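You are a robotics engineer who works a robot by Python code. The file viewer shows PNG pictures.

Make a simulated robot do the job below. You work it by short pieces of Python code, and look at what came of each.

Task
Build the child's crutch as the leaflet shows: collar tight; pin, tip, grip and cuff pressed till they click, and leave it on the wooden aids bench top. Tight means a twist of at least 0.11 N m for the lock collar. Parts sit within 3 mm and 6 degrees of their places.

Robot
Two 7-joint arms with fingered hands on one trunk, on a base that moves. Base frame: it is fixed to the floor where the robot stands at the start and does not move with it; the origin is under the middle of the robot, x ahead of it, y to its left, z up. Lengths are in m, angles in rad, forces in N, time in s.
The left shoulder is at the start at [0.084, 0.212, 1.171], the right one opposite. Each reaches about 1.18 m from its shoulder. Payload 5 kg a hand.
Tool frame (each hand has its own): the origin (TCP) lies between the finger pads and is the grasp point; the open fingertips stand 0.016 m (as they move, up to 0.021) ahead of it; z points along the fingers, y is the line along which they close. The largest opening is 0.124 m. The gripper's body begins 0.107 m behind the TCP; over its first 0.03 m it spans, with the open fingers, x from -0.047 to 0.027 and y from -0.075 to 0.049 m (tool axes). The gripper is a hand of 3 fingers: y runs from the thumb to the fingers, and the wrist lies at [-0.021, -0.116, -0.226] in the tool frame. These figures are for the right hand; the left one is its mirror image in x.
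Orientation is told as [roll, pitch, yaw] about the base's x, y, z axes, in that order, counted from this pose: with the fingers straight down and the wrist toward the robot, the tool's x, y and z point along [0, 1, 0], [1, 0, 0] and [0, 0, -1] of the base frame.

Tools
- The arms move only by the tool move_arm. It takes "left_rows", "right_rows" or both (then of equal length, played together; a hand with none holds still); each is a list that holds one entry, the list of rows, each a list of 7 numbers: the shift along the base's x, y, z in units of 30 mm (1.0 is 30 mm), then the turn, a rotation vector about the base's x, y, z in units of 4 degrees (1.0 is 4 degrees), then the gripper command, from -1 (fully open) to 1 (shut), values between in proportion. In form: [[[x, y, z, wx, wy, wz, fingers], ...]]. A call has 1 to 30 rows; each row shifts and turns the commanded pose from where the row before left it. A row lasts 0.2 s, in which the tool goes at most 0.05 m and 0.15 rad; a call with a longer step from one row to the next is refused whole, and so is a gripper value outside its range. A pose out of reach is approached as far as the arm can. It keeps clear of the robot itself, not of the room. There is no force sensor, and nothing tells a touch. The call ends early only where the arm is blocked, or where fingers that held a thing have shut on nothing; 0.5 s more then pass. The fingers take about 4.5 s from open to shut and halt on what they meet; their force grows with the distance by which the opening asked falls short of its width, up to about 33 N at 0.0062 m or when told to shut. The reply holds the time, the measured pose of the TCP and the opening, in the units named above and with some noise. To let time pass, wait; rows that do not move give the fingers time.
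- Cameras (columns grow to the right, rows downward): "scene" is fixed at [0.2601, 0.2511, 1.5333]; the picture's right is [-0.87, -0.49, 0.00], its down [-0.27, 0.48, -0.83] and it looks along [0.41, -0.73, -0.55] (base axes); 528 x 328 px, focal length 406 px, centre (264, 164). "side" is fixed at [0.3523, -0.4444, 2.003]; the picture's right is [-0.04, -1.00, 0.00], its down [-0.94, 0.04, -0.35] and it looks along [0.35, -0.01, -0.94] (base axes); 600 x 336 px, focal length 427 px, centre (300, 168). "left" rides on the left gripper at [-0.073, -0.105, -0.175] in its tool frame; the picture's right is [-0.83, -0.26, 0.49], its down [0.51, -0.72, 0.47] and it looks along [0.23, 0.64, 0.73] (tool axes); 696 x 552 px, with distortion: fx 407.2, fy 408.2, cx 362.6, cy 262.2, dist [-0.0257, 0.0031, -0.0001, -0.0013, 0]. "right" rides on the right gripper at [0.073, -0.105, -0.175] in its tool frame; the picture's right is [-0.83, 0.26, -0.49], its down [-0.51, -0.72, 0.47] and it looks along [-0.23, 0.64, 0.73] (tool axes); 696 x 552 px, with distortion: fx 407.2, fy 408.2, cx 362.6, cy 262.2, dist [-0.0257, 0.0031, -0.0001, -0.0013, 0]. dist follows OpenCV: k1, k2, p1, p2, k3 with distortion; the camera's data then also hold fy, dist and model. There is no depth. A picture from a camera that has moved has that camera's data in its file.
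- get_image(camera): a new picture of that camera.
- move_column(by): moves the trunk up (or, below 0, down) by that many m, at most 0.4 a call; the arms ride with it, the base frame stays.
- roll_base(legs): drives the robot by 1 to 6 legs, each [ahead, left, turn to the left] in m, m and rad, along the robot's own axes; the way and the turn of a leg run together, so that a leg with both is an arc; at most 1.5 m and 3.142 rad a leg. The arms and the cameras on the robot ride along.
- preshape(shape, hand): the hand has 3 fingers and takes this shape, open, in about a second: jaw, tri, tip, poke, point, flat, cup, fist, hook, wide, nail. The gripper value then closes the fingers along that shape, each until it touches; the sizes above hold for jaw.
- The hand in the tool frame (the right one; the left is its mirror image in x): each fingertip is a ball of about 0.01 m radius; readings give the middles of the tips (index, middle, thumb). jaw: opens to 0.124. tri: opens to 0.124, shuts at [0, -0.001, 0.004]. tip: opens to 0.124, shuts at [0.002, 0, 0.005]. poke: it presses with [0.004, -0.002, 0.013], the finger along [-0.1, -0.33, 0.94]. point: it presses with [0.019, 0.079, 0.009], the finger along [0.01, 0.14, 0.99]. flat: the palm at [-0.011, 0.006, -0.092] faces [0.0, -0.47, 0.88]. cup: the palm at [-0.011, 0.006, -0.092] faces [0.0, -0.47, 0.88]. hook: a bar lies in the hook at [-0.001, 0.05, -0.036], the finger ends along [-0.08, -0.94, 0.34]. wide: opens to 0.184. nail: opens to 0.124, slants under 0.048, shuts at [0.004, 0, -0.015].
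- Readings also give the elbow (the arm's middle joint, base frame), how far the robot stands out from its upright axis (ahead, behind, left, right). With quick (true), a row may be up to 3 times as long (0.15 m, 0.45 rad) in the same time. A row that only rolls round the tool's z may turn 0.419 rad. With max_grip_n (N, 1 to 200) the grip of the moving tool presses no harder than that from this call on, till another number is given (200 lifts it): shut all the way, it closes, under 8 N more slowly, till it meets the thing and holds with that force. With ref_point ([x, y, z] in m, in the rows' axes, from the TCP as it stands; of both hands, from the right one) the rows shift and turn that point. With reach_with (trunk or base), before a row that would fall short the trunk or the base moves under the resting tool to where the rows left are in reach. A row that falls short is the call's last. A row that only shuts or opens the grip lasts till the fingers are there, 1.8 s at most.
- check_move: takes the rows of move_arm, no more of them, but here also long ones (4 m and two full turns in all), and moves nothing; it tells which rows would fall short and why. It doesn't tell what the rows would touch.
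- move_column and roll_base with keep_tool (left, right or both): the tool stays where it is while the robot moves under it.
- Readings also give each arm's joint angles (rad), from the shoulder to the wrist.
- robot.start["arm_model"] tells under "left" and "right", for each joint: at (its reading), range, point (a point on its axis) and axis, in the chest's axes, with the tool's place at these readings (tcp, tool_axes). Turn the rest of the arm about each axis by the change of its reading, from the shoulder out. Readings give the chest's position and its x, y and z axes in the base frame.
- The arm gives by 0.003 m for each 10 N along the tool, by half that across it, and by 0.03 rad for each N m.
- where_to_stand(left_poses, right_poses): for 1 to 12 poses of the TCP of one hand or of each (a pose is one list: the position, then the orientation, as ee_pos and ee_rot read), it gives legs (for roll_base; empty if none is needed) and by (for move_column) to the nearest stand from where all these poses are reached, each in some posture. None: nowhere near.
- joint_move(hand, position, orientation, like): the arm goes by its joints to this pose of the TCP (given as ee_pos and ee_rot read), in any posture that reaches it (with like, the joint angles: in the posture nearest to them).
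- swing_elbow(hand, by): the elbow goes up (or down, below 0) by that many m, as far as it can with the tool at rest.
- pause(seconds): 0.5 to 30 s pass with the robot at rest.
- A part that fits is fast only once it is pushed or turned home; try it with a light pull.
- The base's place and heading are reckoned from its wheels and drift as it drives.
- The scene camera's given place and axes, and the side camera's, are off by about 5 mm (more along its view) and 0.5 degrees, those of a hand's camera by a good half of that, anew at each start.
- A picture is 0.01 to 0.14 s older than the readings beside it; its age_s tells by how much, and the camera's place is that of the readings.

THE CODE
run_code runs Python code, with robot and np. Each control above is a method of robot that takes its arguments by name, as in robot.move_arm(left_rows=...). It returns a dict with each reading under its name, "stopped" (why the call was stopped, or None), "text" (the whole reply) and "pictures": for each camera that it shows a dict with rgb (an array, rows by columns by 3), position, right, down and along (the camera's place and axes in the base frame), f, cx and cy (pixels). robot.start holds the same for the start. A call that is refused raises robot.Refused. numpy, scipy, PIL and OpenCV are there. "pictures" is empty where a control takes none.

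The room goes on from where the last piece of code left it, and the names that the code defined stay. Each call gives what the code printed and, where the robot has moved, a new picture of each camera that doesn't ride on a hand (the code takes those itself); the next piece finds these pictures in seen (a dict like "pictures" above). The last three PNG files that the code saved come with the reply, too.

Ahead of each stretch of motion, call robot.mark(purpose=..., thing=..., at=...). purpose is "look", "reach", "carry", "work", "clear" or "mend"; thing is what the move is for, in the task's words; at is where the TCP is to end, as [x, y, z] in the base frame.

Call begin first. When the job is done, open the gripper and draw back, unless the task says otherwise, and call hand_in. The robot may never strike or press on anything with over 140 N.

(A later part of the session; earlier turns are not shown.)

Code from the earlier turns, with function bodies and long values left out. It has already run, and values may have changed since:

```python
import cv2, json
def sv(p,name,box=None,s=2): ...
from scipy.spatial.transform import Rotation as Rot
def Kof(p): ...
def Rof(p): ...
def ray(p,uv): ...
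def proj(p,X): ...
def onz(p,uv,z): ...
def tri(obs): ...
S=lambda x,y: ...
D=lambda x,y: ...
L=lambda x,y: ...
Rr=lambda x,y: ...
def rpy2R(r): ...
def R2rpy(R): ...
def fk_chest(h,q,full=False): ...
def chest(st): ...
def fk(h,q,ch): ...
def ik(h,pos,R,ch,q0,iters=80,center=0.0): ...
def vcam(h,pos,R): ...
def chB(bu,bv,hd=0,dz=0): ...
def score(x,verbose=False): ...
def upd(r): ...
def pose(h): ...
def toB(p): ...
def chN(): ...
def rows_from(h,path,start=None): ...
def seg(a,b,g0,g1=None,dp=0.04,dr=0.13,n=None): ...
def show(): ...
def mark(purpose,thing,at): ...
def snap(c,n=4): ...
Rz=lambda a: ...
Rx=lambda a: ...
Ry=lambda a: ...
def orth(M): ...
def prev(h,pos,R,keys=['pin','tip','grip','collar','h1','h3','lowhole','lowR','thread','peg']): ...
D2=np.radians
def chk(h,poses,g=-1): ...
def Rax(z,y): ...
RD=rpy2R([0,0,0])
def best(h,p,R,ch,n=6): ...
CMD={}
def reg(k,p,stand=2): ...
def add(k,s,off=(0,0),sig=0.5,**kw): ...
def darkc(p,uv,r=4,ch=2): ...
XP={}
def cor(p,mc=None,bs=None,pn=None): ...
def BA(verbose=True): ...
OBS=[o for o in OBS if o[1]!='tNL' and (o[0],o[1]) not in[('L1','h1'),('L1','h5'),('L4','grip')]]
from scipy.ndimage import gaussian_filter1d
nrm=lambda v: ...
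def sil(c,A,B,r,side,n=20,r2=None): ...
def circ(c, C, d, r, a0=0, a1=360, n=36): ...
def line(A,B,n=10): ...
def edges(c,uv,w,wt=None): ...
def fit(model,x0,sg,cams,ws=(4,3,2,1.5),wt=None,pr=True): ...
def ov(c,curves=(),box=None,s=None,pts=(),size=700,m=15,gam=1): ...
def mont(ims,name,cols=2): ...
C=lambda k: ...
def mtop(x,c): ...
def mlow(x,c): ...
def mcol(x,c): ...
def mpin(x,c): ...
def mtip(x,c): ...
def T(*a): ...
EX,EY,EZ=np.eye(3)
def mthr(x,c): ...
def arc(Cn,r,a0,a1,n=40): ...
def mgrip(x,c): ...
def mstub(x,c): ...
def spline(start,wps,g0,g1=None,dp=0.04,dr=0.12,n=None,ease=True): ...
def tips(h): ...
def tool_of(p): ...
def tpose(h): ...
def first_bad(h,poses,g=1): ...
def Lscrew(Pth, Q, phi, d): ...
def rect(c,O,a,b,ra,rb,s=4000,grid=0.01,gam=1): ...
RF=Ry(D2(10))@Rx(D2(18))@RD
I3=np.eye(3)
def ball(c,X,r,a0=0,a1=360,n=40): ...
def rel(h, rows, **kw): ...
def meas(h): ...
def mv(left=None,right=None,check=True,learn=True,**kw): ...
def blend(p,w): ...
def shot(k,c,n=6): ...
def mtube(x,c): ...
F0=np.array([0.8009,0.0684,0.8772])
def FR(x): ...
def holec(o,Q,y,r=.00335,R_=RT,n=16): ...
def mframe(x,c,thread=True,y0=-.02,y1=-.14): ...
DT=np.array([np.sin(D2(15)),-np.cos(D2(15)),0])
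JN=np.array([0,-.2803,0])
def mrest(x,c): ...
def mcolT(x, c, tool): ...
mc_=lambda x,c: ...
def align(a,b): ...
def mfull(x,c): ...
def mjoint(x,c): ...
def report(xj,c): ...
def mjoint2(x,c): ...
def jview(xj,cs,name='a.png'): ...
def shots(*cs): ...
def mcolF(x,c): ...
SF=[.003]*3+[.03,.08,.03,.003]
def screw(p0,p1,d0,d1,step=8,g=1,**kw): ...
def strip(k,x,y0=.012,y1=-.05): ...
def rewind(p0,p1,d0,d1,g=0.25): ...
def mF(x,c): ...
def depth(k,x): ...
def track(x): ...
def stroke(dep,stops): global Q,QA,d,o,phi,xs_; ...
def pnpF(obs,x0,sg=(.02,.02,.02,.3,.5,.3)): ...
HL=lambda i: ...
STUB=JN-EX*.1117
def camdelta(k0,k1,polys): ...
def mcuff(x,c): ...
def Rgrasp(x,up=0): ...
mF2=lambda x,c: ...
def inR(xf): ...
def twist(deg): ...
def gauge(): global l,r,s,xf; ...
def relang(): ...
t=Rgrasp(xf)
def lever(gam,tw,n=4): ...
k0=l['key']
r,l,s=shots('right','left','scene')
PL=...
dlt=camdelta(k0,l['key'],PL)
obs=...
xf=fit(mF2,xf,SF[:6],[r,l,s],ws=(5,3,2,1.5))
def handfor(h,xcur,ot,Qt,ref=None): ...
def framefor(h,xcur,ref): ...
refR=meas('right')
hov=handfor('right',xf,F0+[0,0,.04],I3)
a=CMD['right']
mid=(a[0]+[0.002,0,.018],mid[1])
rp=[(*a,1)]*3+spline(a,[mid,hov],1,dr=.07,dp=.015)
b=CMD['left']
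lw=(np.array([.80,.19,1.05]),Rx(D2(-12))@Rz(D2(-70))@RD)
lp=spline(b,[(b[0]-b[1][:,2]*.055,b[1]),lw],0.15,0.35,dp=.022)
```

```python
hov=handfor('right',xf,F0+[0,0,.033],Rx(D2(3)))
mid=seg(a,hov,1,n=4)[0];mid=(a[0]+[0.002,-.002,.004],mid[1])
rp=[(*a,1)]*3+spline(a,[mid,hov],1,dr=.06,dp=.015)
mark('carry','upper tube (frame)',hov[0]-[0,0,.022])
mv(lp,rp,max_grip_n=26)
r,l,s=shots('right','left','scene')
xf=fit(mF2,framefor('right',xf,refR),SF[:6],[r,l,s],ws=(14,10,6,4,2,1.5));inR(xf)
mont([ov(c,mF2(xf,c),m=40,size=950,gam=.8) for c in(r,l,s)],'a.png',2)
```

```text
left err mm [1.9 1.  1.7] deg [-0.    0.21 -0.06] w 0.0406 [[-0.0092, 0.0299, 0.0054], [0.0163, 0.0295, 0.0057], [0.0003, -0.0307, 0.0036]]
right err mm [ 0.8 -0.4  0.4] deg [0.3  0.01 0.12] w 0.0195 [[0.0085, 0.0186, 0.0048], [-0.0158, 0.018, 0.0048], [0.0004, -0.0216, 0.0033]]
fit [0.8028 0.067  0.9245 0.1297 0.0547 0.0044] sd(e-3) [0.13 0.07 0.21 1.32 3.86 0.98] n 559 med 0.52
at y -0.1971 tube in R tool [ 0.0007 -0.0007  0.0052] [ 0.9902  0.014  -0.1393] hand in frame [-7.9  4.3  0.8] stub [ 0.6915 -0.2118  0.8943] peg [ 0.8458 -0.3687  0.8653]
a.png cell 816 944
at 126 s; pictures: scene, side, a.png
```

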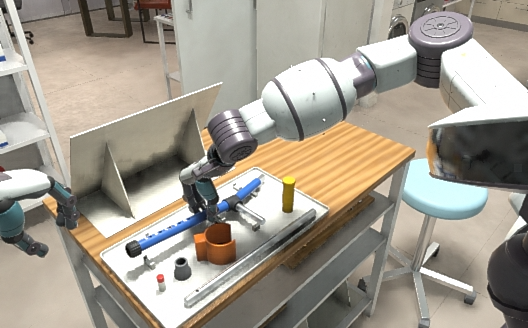

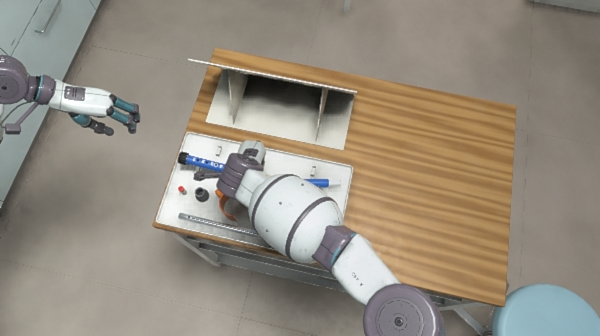

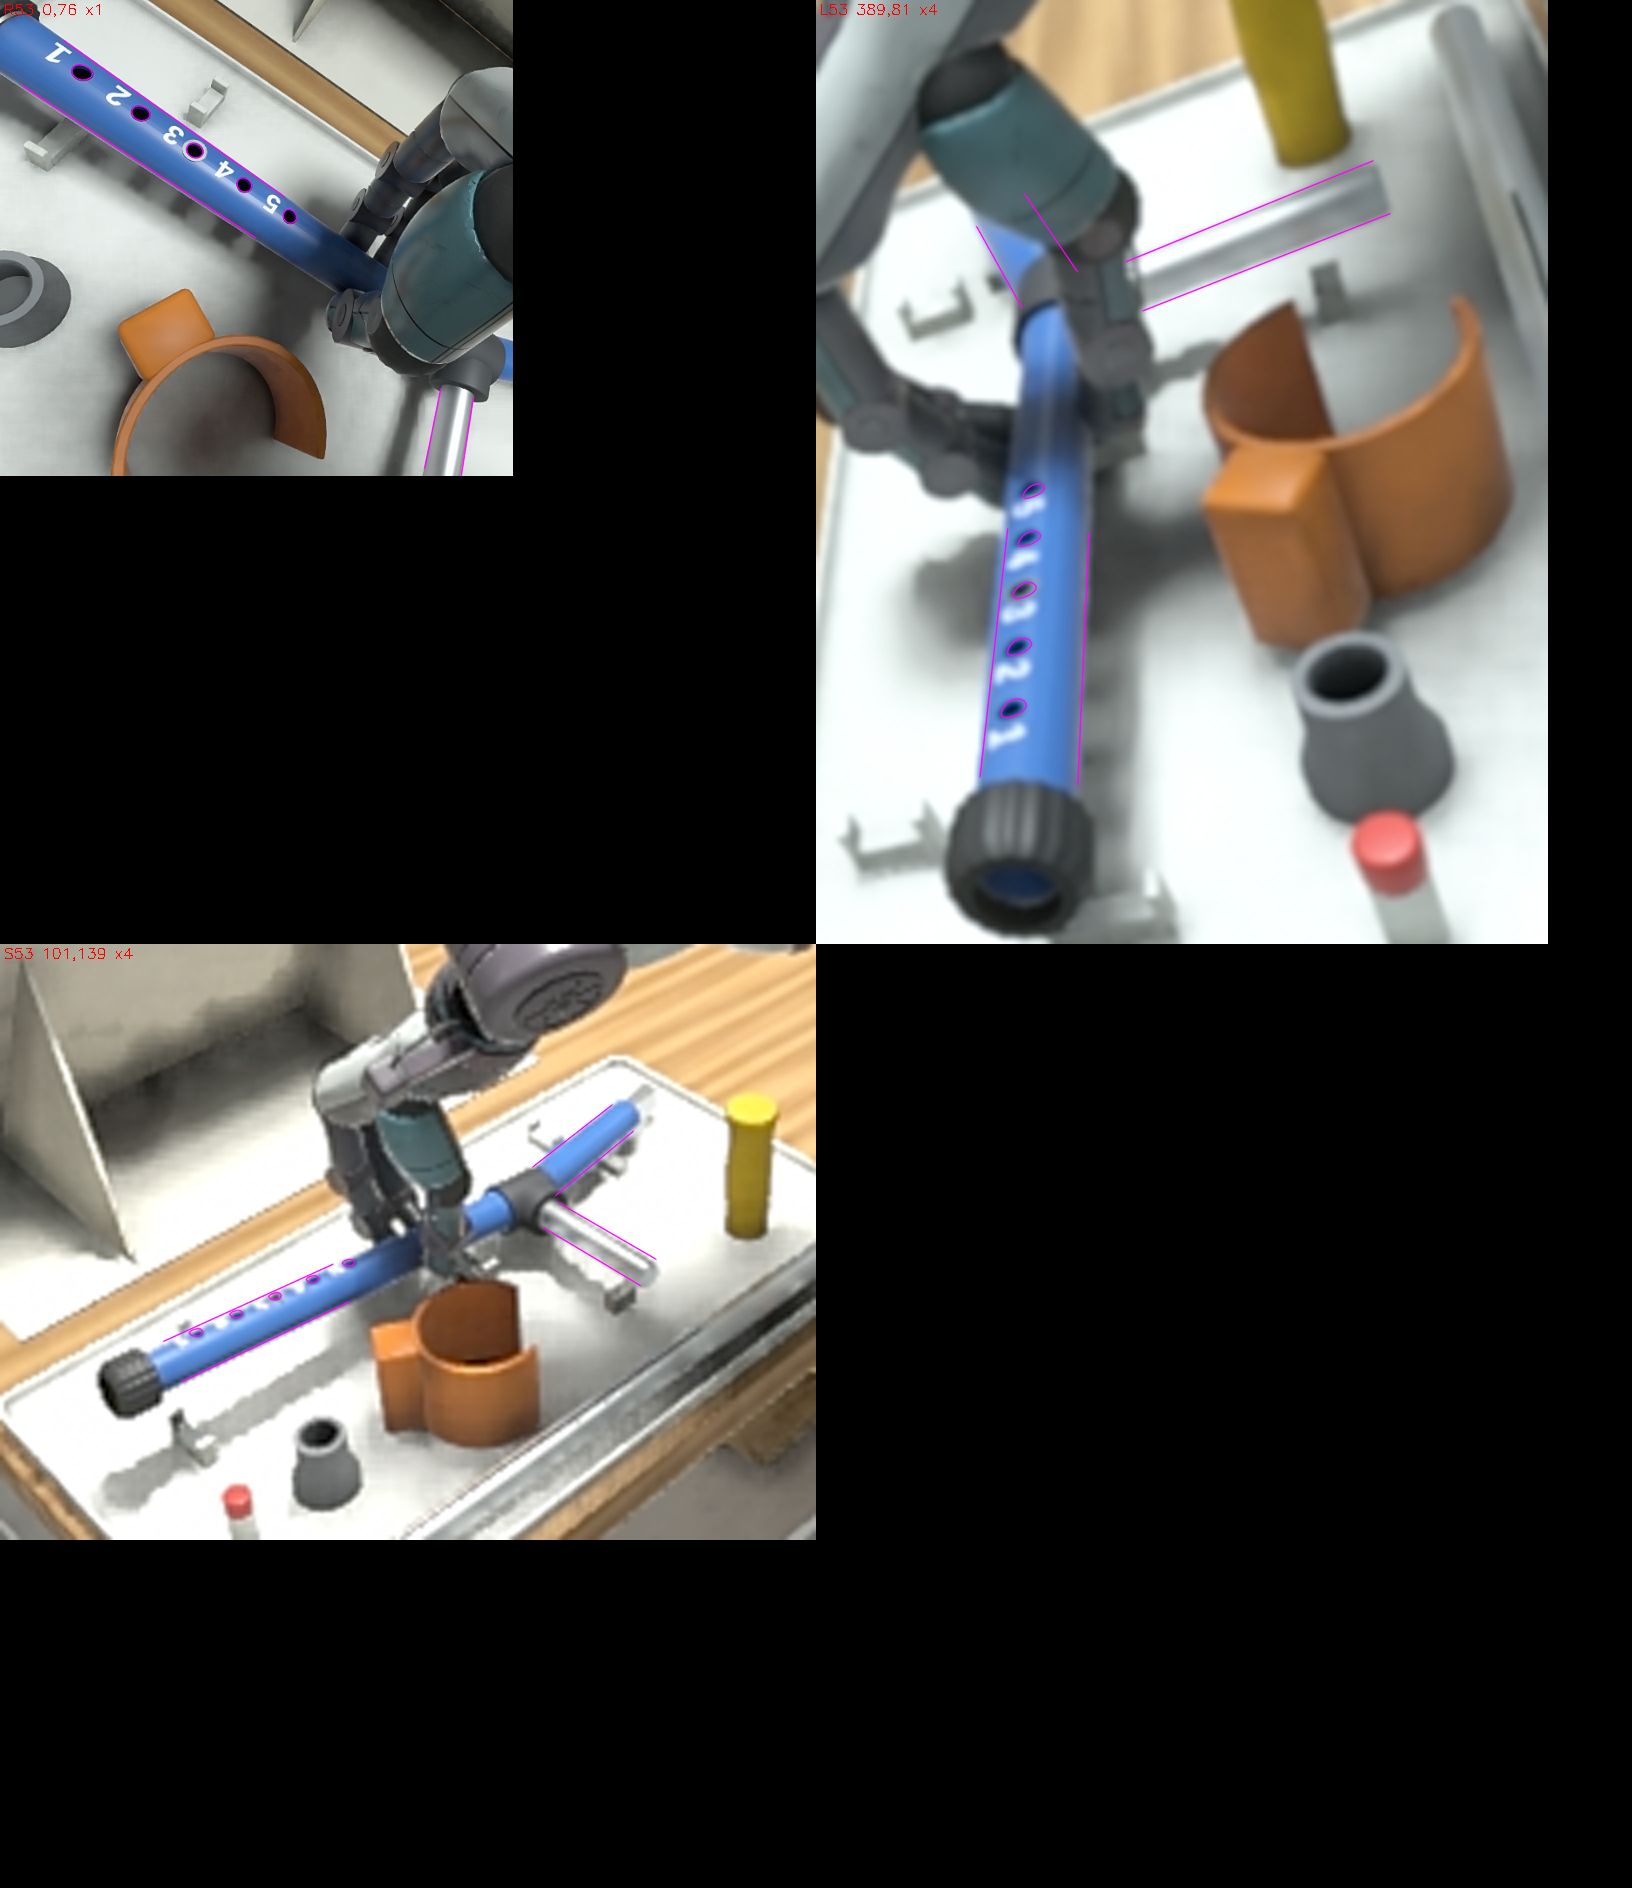

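```python
dn=handfor('right',xf,F0+[0,0,.0003],I3)
pth=spline(CMD['right'],[dn],1,n=6)
mv(None,pth+[(*dn,1),(*dn,0.42)],learn=False)
rw=(np.array([0.70,-0.50,1.05]),rpy2R(D2([25,10,5])))
mark('clear','upper tube (frame)',rw[0])
mv(None,spline(dn,[(dn[0]+[0,0,.05],dn[1]),(np.array([.78,-.22,1.02]),RF),rw],0.42,dp=.04))
r,l,s,dd=shots('right','left','scene','side')
xf=fit(lambda x,c:mframe(x,c,False,y0=-.03,y1=-.25)+mrest(x,c),np.r_[F0,0,0,0],SF[:6],[r,l,s],ws=(6,4,2,1.5))
def mlow(x,c):
    A=[x[0],0.03,x[1]];B=[x[2],-0.35,x[3]];return [sil(c,A,B,x[4],1,40),sil(c,A,B,x[4],-1,40)]
xl0=fit(mlow,[.657,.8635,.650,.8635,.0095],[.003,.001,.003,.001,.001],[C(k) for k in['R0','L4','R4','R3','D']],ws=(3,2,1.5))
xl=fit(mlow,xl0,[.003,.0005,.003,.0005,.0003],[r,l,dd],ws=(3,2,1.5))
mont([ov(c,mF2(xf,c)+mlow(xl0,c),m=30,size=950,gam=.8) for c in(r,l,s,dd)],'a.png',2)
```

```text
right err mm [-0.5 -0.2  0.4] deg [-0.09 -0.07  0.19] w 0.0339 [[0.01, 0.0277, 0.005], [-0.0169, 0.0279, 0.0056], [-0.0002, -0.0288, 0.004]]
right err mm [ 0.2 -1.6  1.2] deg [-0.24 -0.14 -0.02] w 0.035 [[0.01, 0.0277, 0.005], [-0.0169, 0.0279, 0.0056], [-0.0002, -0.0288, 0.004]]
fit [ 0.8019  0.0682  0.8779  0.0071  0.0044 -0.0035] sd(e-3) [0.17 0.11 0.25 1.36 3.21 0.78] n 586 med 0.39
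fit [0.6574 0.8641 0.6502 0.8637 0.0094] sd(e-3) [0.12 0.42 0.15 0.39 0.05] n 313 med 0.17
fit [0.6587 0.864  0.6512 0.8636 0.0092] sd(e-3) [0.14 0.48 0.12 0.47 0.06] n 206 med 0.17
a.png cell 920 828
at 133 s; pictures: scene, side, a.png
```

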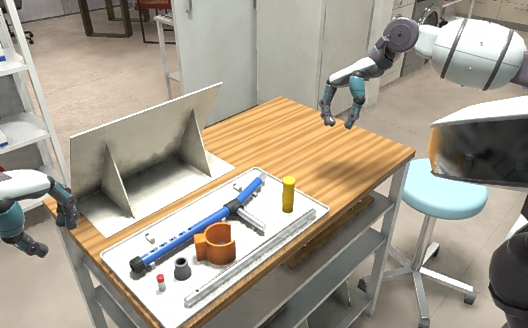

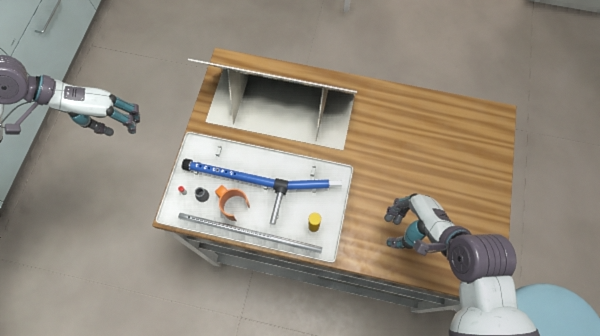

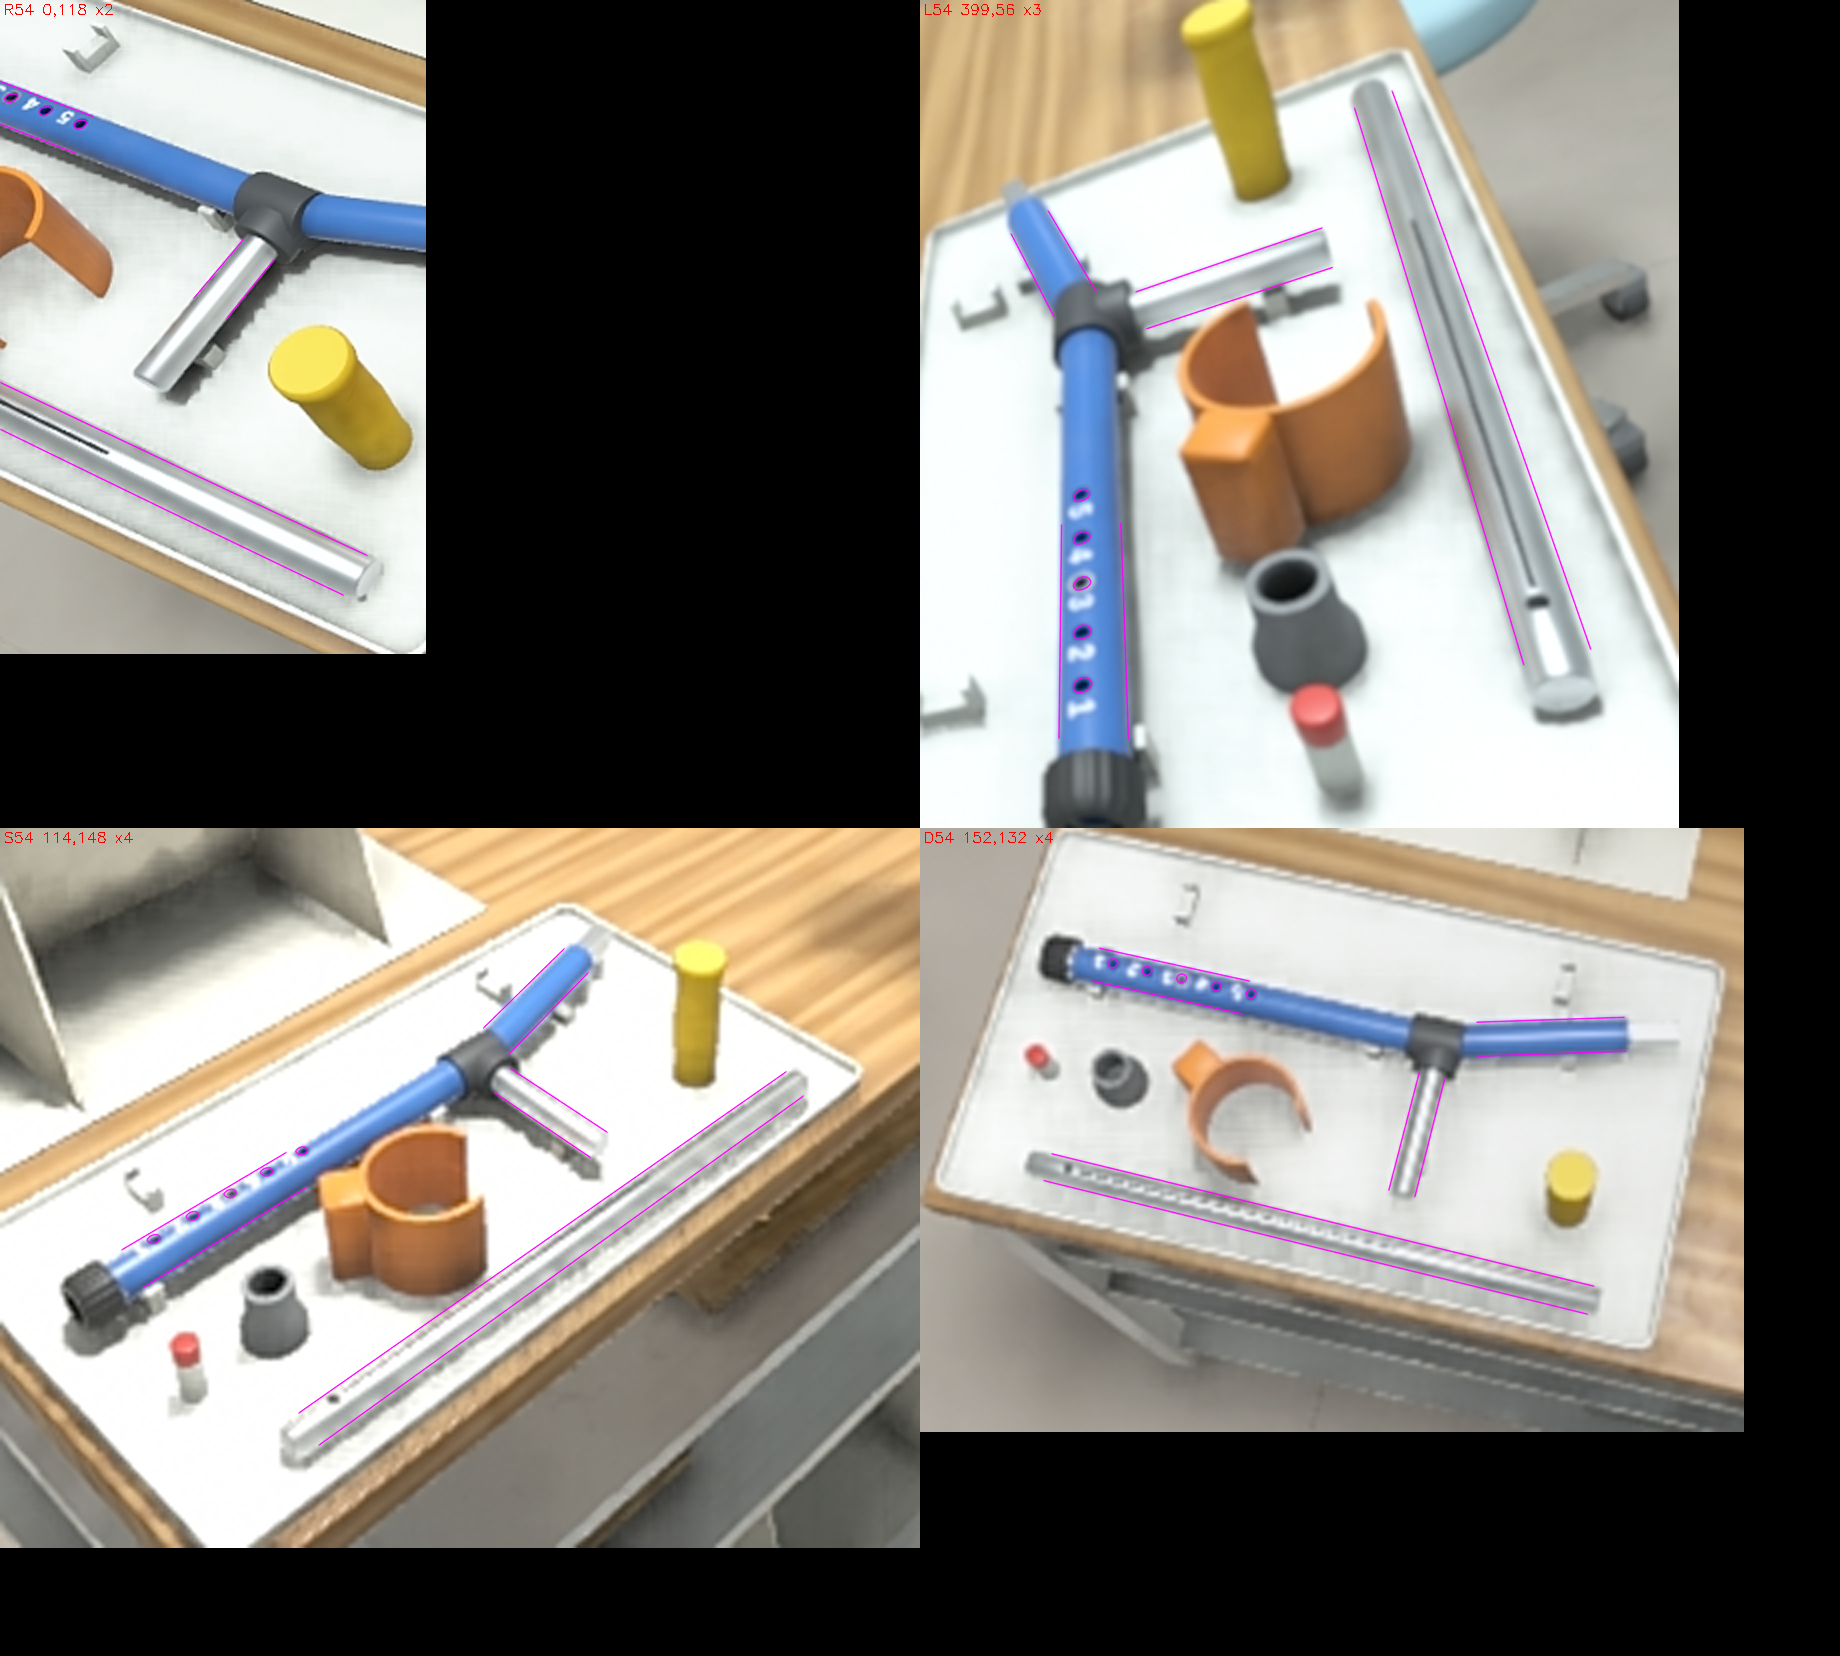

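```python
n0=len(OBS)
add('L54',3,(399-920/3,56),pin=(1316,704),tip=(1287,579),lowhole=(1536,598),lend=(1414,218),grip=(1216,21))
add('R54',2,(0,118),lend=(108,451),grip=(311,361))
for ob in OBS[n0:]: ob[3]=0.8
BA(False);print(XP['lowhole'],XP['lend'],XP['pin'],XP['tip'],XP['h3'])
RL=.0094
def mlow2(x,c):
    A=np.array([x[0],x[1],x[2]]);B=np.array([x[3],x[4],x[2]]);d=nrm(A-B)
    cs=[sil(c,A,B,RL,1,40),sil(c,A,B,RL,-1,40)]
    for E,dd_ in((A,d),(B,-d)): cs+=[circ(c,E,dd_,RL-.0004,*((100,260) if (c['position']-E)@dd_>0 else (-80,80)),14)]
    return cs
cams=[C(k) for k in['L0','L4','L54','R0','R4','R54','R3','D']]
xl=fit(mlow2,[.658,.043,.8636,.651,-.357],[.002,.003,.002,.002,.003],cams,ws=(4,3,2,1.5))
mont([ov(c,mlow2(xl,c),box=np.r_[proj(c,E)-25,proj(c,E)+25],size=400) for c,E in zip(cams[:6],[xl[:3]]*3+[[xl[3],xl[4],xl[2]]]*3)],'a.png',3)
mont([rect(C(k),[0,0,.861],EY,EX,(-.3,-.06),(.605,.675),s=4000,grid=.01) for k in['L4','L54','R4','R54','R0','S']],'b.png',2)
```

```text
cost 85.52092024816216 dof 210
left [ 1.7  1.5 -3.2 -2.1 -1.4  1.9] +- [0.8 0.7 1.  1.3 1.4 1.4]
right [-0.2 -1.   2.  -2.  -3.3  0.4] +- [0.9 0.8 1.  1.6 1.5 1.4]
scene [-0.5 -3.1 -5.1  0.3 -2.3  0.6] +- [2.7 2.7 2.6 2.5 2.5 3.1]
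side [-0.5 -0.4  1.8 -1.6  2.7  2.5] +- [3.  3.2 2.5 2.6 2.5 2.3]
base [-0.0013 -0.0039  0.0037]
out L0 tip [1.8361 0.7234]
[0.6577 0.0125 0.8733] [ 0.6532 -0.2167  0.8741] [0.7263 0.0528 0.8927] [ 0.7279 -0.0001  0.8942] [ 0.8012 -0.0271  0.8891]
fit [ 0.6581  0.0426  0.8629  0.6506 -0.3569] sd(e-3) [0.09 0.14 0.15 0.09 0.18] n 573 med 0.32
a.png cell 400 400
b.png cell 960 281
at 133 s; pictures: a.png, b.png
```

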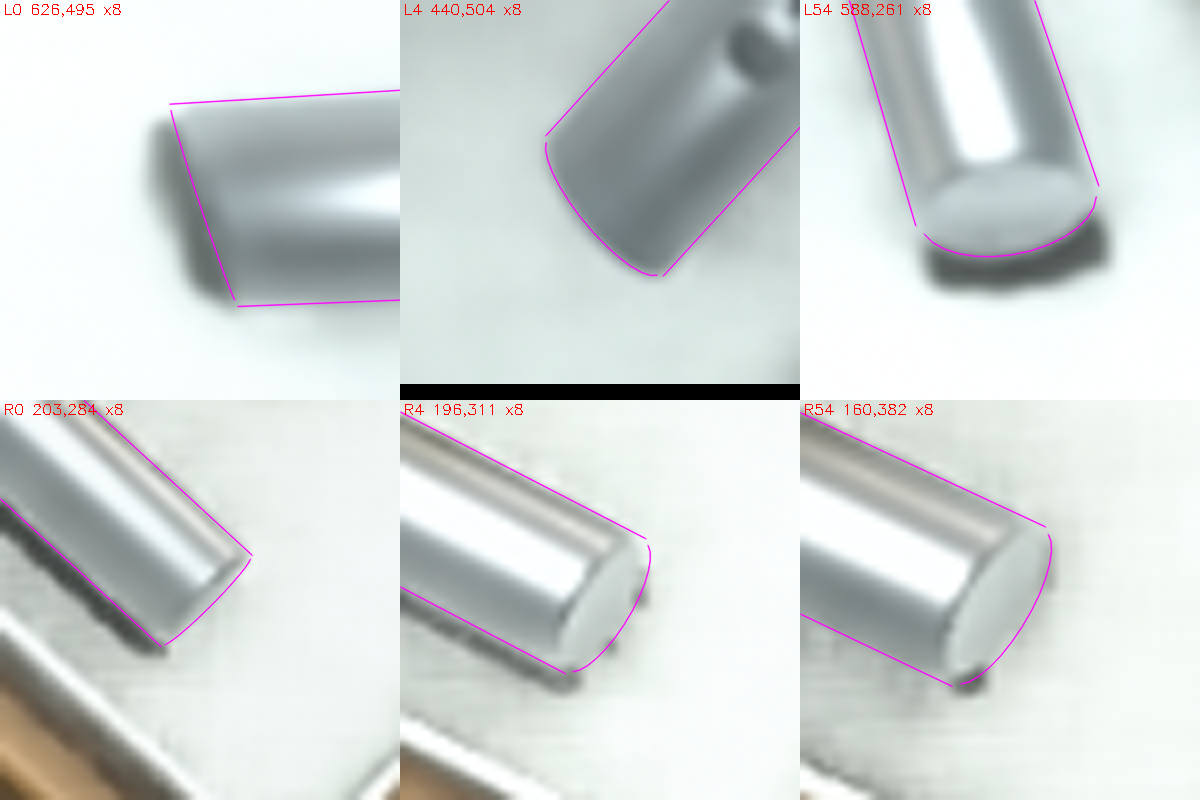

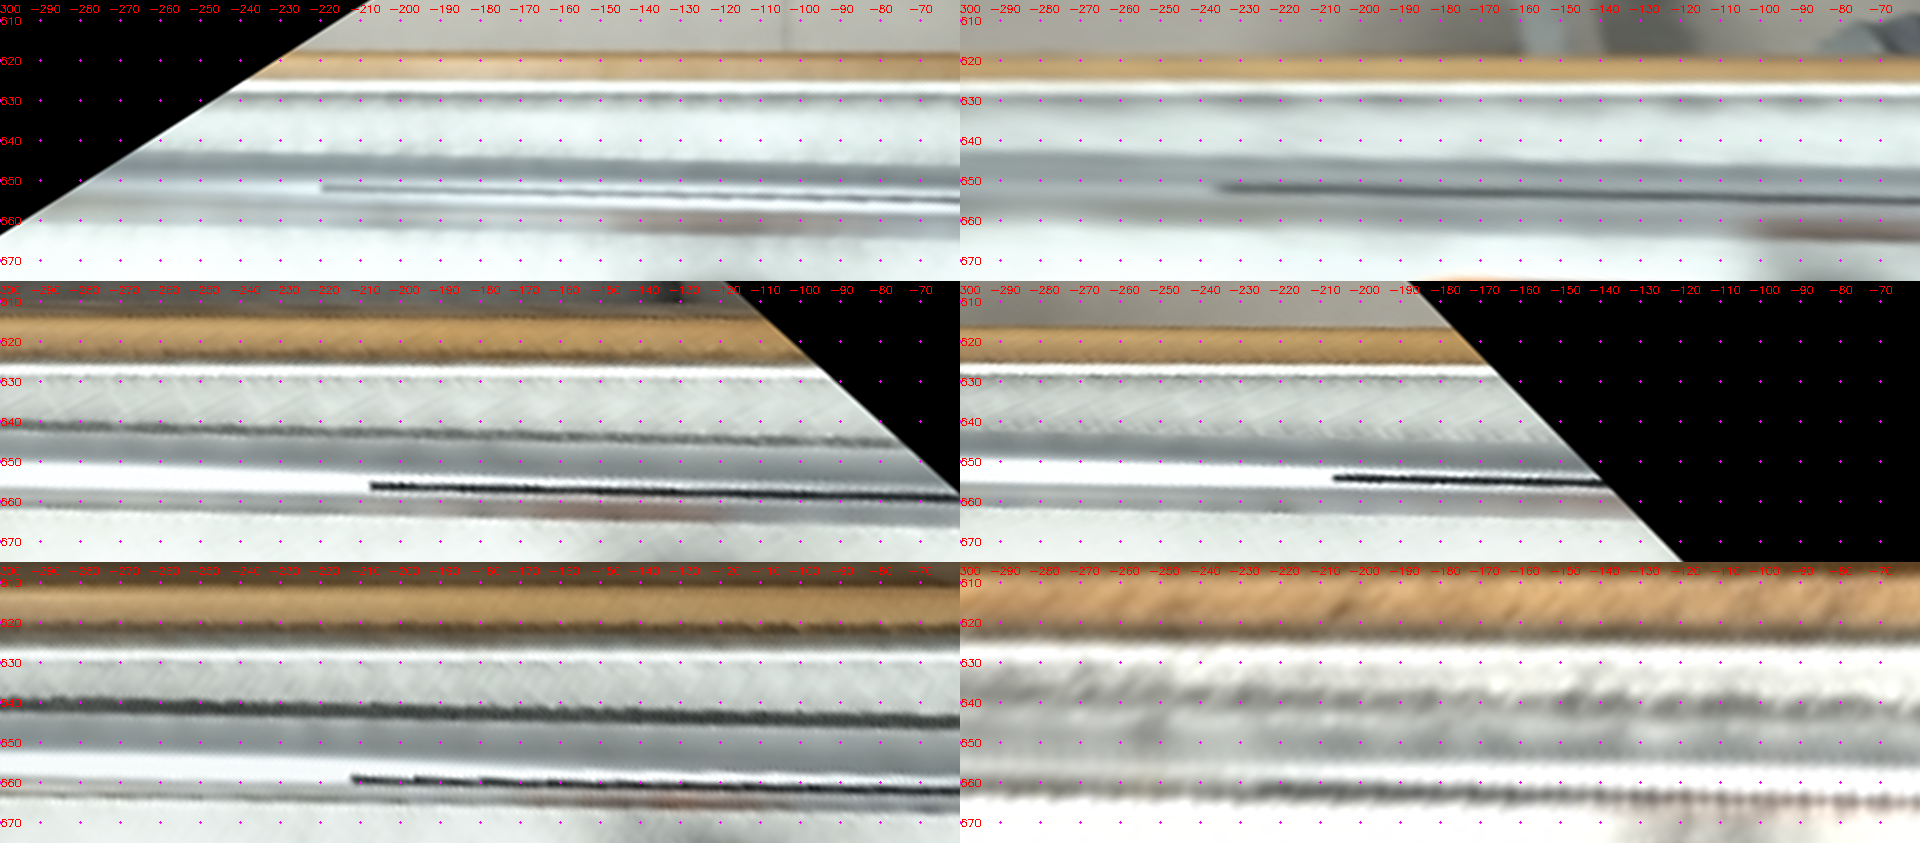

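```python
RP=Rz(D2(-181.08))@RD
gp=np.array([0.6595,-0.157,0.8688])
ins=lambda v,pit=15:(np.array([.801,v,.88]),Ry(D2(pit))@RD)
seq=[([.72,-.02,1.02],Rz(D2(-140))@RD),(gp+[0,0,.08],RP),(gp,RP),(gp+[0,0,.11],RP),([.68,0.0,1.0],Rz(D2(-100))@RD),([.76,.25,.98],Rz(D2(-20))@RD),ins(.3,25),ins(.14,25)]
print(first_bad('left',seq))
mark('reach','lower tube',gp)
mv(spline(CMD['left'],[(np.array(seq[0][0]),seq[0][1]),(gp+[0,0,.085],RP),(gp+[0,0,.035],RP)],0.35,0.56,dp=.035));show()
r,l,s=shots('right','left','scene')
def mlow3(x,c):
    A=np.array([x[0],x[1],x[2]]);B=np.array([x[3],x[4],x[2]]);return [sil(c,A,B,RL,1,60),sil(c,A,B,RL,-1,60)]
print(tips('left'))
mont([ov(c,mlow3(xl,c)+[ball(c,t,.0093) for t in tips('left')],pts=[XP[k] for k in('lowhole','lend')],m=30,size=980,gam=.8) for c in(r,l,s)],'a.png',2)
```

```text
(None, '')
left err mm [ 0.7  0.9 -0.5] deg [-0.05 -0.11  0.24] w 0.0275 [[-0.0079, 0.0231, 0.0041], [0.0146, 0.0228, 0.0058], [-0.0004, -0.0231, 0.0031]]
t 137.2 stopped None base [0.0204, -0.0288, -0.265] chest [0.085, -0.044, 1.1862]
left [ 0.6601 -0.1555  0.9025] [  0.    0.1 179.2] w 0.0275 q [2.03, 0.15, -1.538, 1.365, 2.089, -1.789, -1.871] elb [0.5883 0.2202 1.1316]
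right [ 0.7008 -0.5007  1.0501] [24.6 10.1  4.9] w 0.035 q [-0.642, 1.695, 1.335, 1.724, 1.906, -1.15, 0.326] elb [ 0.1998 -0.7051  1.2036]
[array([ 0.6371, -0.1473,  0.8984]), array([ 0.6371, -0.1698,  0.8967]), array([ 0.6832, -0.1555,  0.8994])]
a.png cell 965 916
at 137 s; pictures: scene, side, a.png
```

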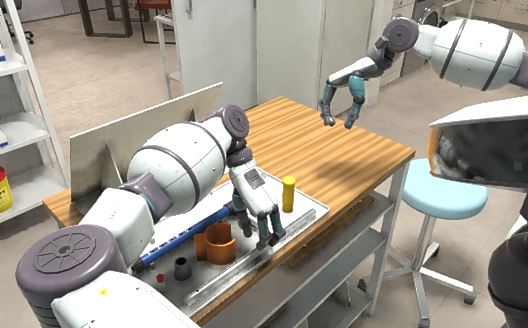

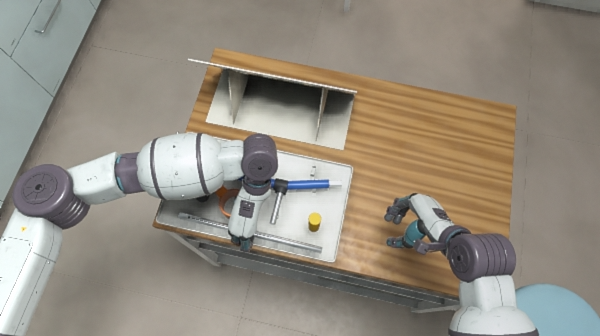

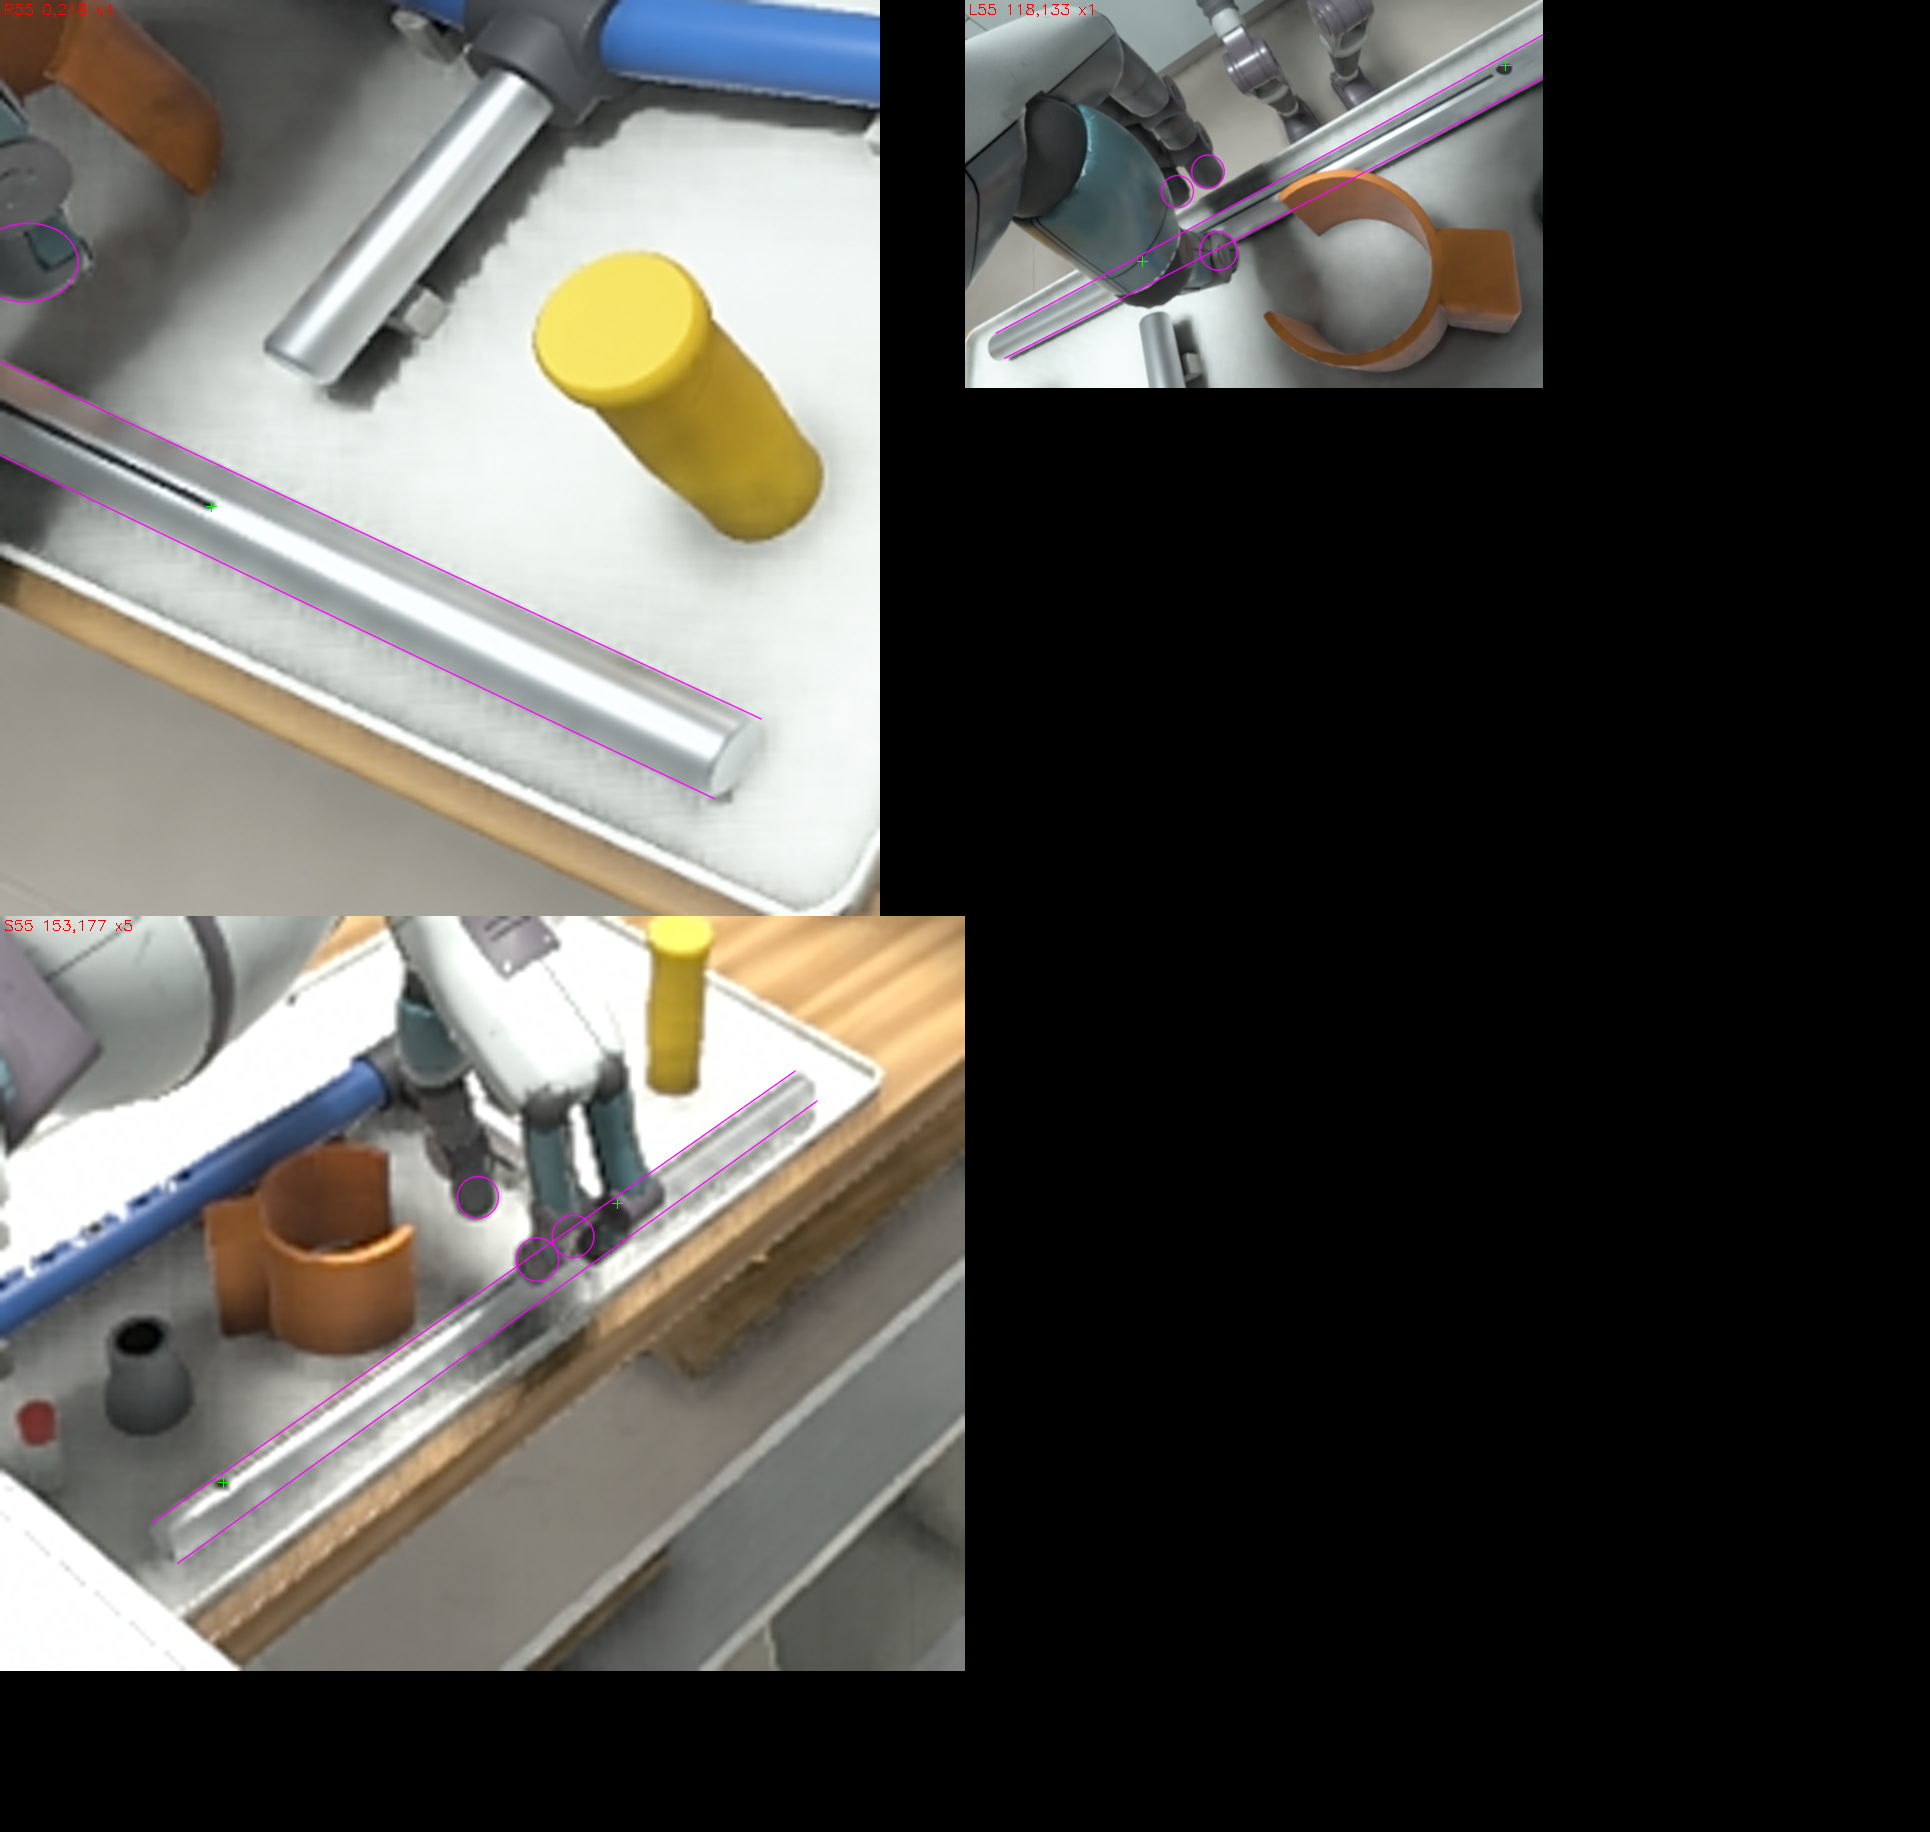

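```python
g0=np.array([0.6590,-0.157,0.8683])
pth=[(g0+[0,0,z],RP,g) for z,g in[(.026,.56),(.017,.56),(.010,.56),(.006,.56),(.004,.56),(.002,.62),(0,.67),(0,.67),(0,1),(0,1)]]
mv(pth,learn=False,max_grip_n=12)
r,l,s,dd=shots('right','left','scene','side')
def TB(x): return np.array(x[:3]),Rot.from_rotvec(x[3:6]).as_matrix()@TB.base   # origin: hole end; +y toward the tip end; z the hole's side
TB.base=Rz(np.pi)
def mT(x,c,y0=.002,y1=.398,ends=True,n=50):
    o,Q=TB(x);f=lambda y:o+Q[:,1]*y
    cs=[sil(c,f(y0),f(y1),RL,s_,n) for s_ in(1,-1)]
    if ends:
        for E,dv in((f(0),-Q[:,1]),(f(.4),Q[:,1])): cs+=[circ(c,E,dv,RL-.0003,*((100,260) if (c['position']-E)@dv>0 else (-80,80)),14)]
    return cs
def troll(x,c,y0=.05,y1=.16):
    o,Q=TB(x);a=D2(np.arange(-70,70,.5));y=np.linspace(y0,y1,60)
    X=o+y[None,:,None]*Q[:,1]+(.0096*(np.sin(a)[:,None]*Q[:,0]+np.cos(a)[:,None]*Q[:,2]))[:,None]
    uv=(proj(c,X.reshape(-1,3)).reshape(len(a),len(y),2)-.5).astype(np.float32)
    g=cv2.remap(c['rgb'].mean(2).astype(np.float32),uv[...,0],uv[...,1],cv2.INTER_CUBIC).mean(1);g=np.log(g+1)
    w=c['position']-o;w=nrm(w-Q[:,1]*(w@Q[:,1]));vis=(np.sin(a)*(w@Q[:,0])+np.cos(a)*(w@Q[:,2]))>.55
    sc=gaussian_filter1d(g,6)-gaussian_filter1d(g,24);sc[~vis]=9;return float(np.degrees(a[sc.argmin()]))
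def tline(x): o,Q=TB(x);return [line(o+Q@[0,.036,.0096],o+Q@[0,.26,.0096]),holec(o,Q,.03,R_=RL)]
xT=fit(mT,[.662,.0426,.863,0,0,-.019],[.004,.002,.001,.003,.001,.03],[r,l,dd],ws=(8,5,3,2,1.5))
print('roll',troll(xT,l),troll(xT,r,.235,.258))
def inL(x):
    o,Q=TB(x);e=meas('left');y=(e[0]-o)@Q[:,1];print('at y',round(y,4),'tube in L tool',e[1].T@(o+Q[:,1]*y-e[0]),e[1].T@Q[:,1])
inL(xT)
mont([ov(c,mT(xT,c),m=20,size=980,gam=.8) for c in(r,l)],'a.png',2)
```

```text
left err mm [1.9 1.2 3. ] deg [-0.12 -0.09  0.23] w 0.0214 [[-0.0083, 0.0191, 0.0045], [0.0154, 0.0192, 0.0025], [0.0003, -0.0159, 0.0019]]
fit [ 0.6618  0.0414  0.8619  0.0001 -0.     -0.0133] sd(e-3) [0.25 0.23 0.4  1.22 1.   0.8 ] n 263 med 0.48
roll 1.0 3.0000000000000004
at y 0.1972 tube in L tool [-0.      0.0017  0.0093] [ 1.     -0.0016  0.0022]
a.png cell 864 824
at 140 s; pictures: scene, side, a.png
```

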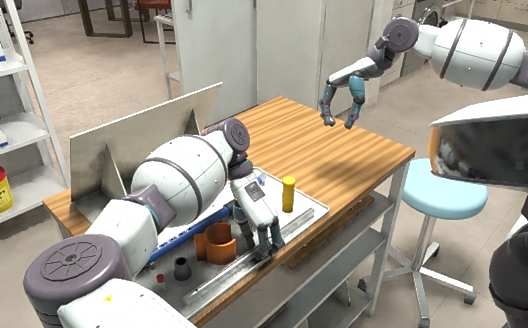

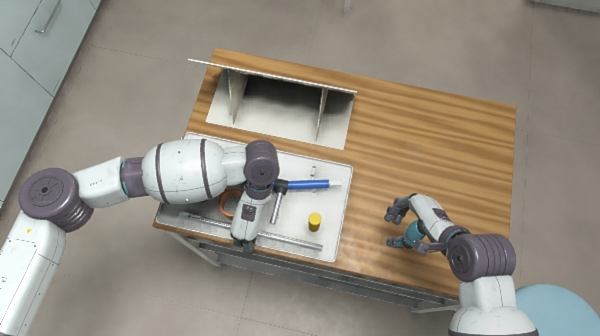

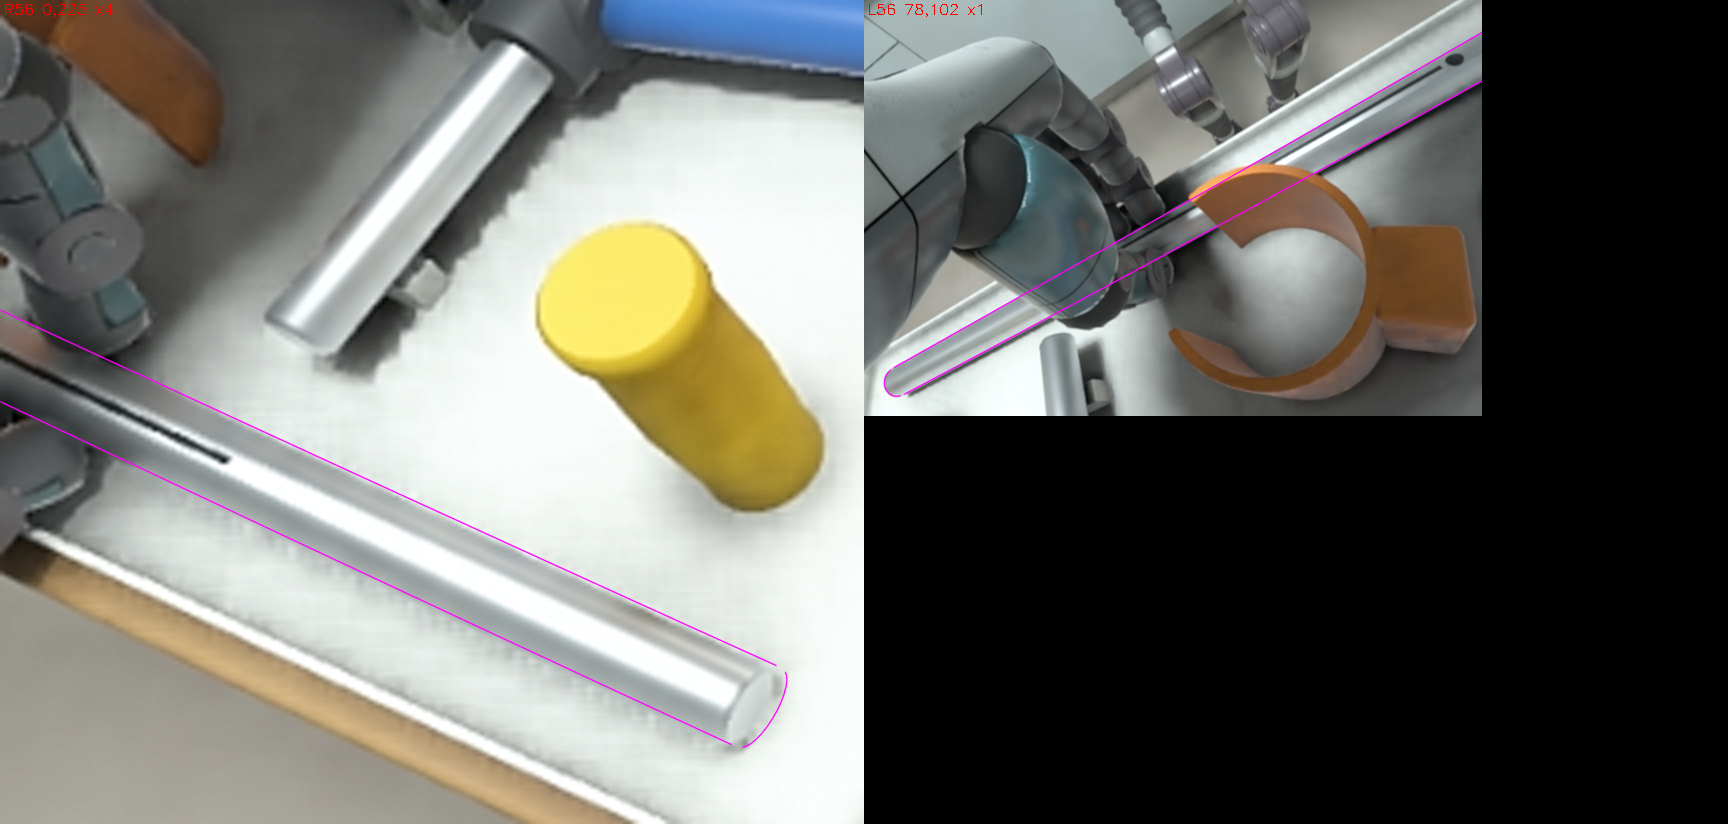

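```python
g1=g0+[.0065,0,-.0005]
mv([(g0,RP,.64),(g0+[.003,0,0],RP,.64),(g1,RP,.64),(g1,RP,.64),(g1,RP,1),(g1,RP,1)],learn=False,max_grip_n=12)
r,l,s,dd=shots('right','left','scene','side')
xT=fit(mT,[.666,.0426,.863,0,0,-.015],[.004,.002,.0005,.001,.001,.03],[r,l,dd],ws=(8,5,3,2,1.5));inL(xT)
print('roll',troll(xT,l),troll(xT,r,.235,.258))
mont([ov(c,mT(xT,c),m=20,size=980,gam=.8) for c in(r,l)],'a.png',2)
```

```text
left err mm [1.2 2.3 2.5] deg [-0.01 -0.13  0.28] w 0.0197 [[-0.0095, 0.0194, 0.0053], [0.0147, 0.019, 0.0043], [0.0003, -0.0156, 0.0025]]
fit [ 0.6647  0.0428  0.8633  0.0005 -0.      0.    ] sd(e-3) [0.18 0.21 0.25 0.73 1.   0.57] n 268 med 0.32
at y 0.1975 tube in L tool [0.     0.002  0.0071] [ 0.9999 -0.014   0.0006]
roll -8.0 -9.5
a.png cell 876 800
at 141 s; pictures: scene, side, a.png
```

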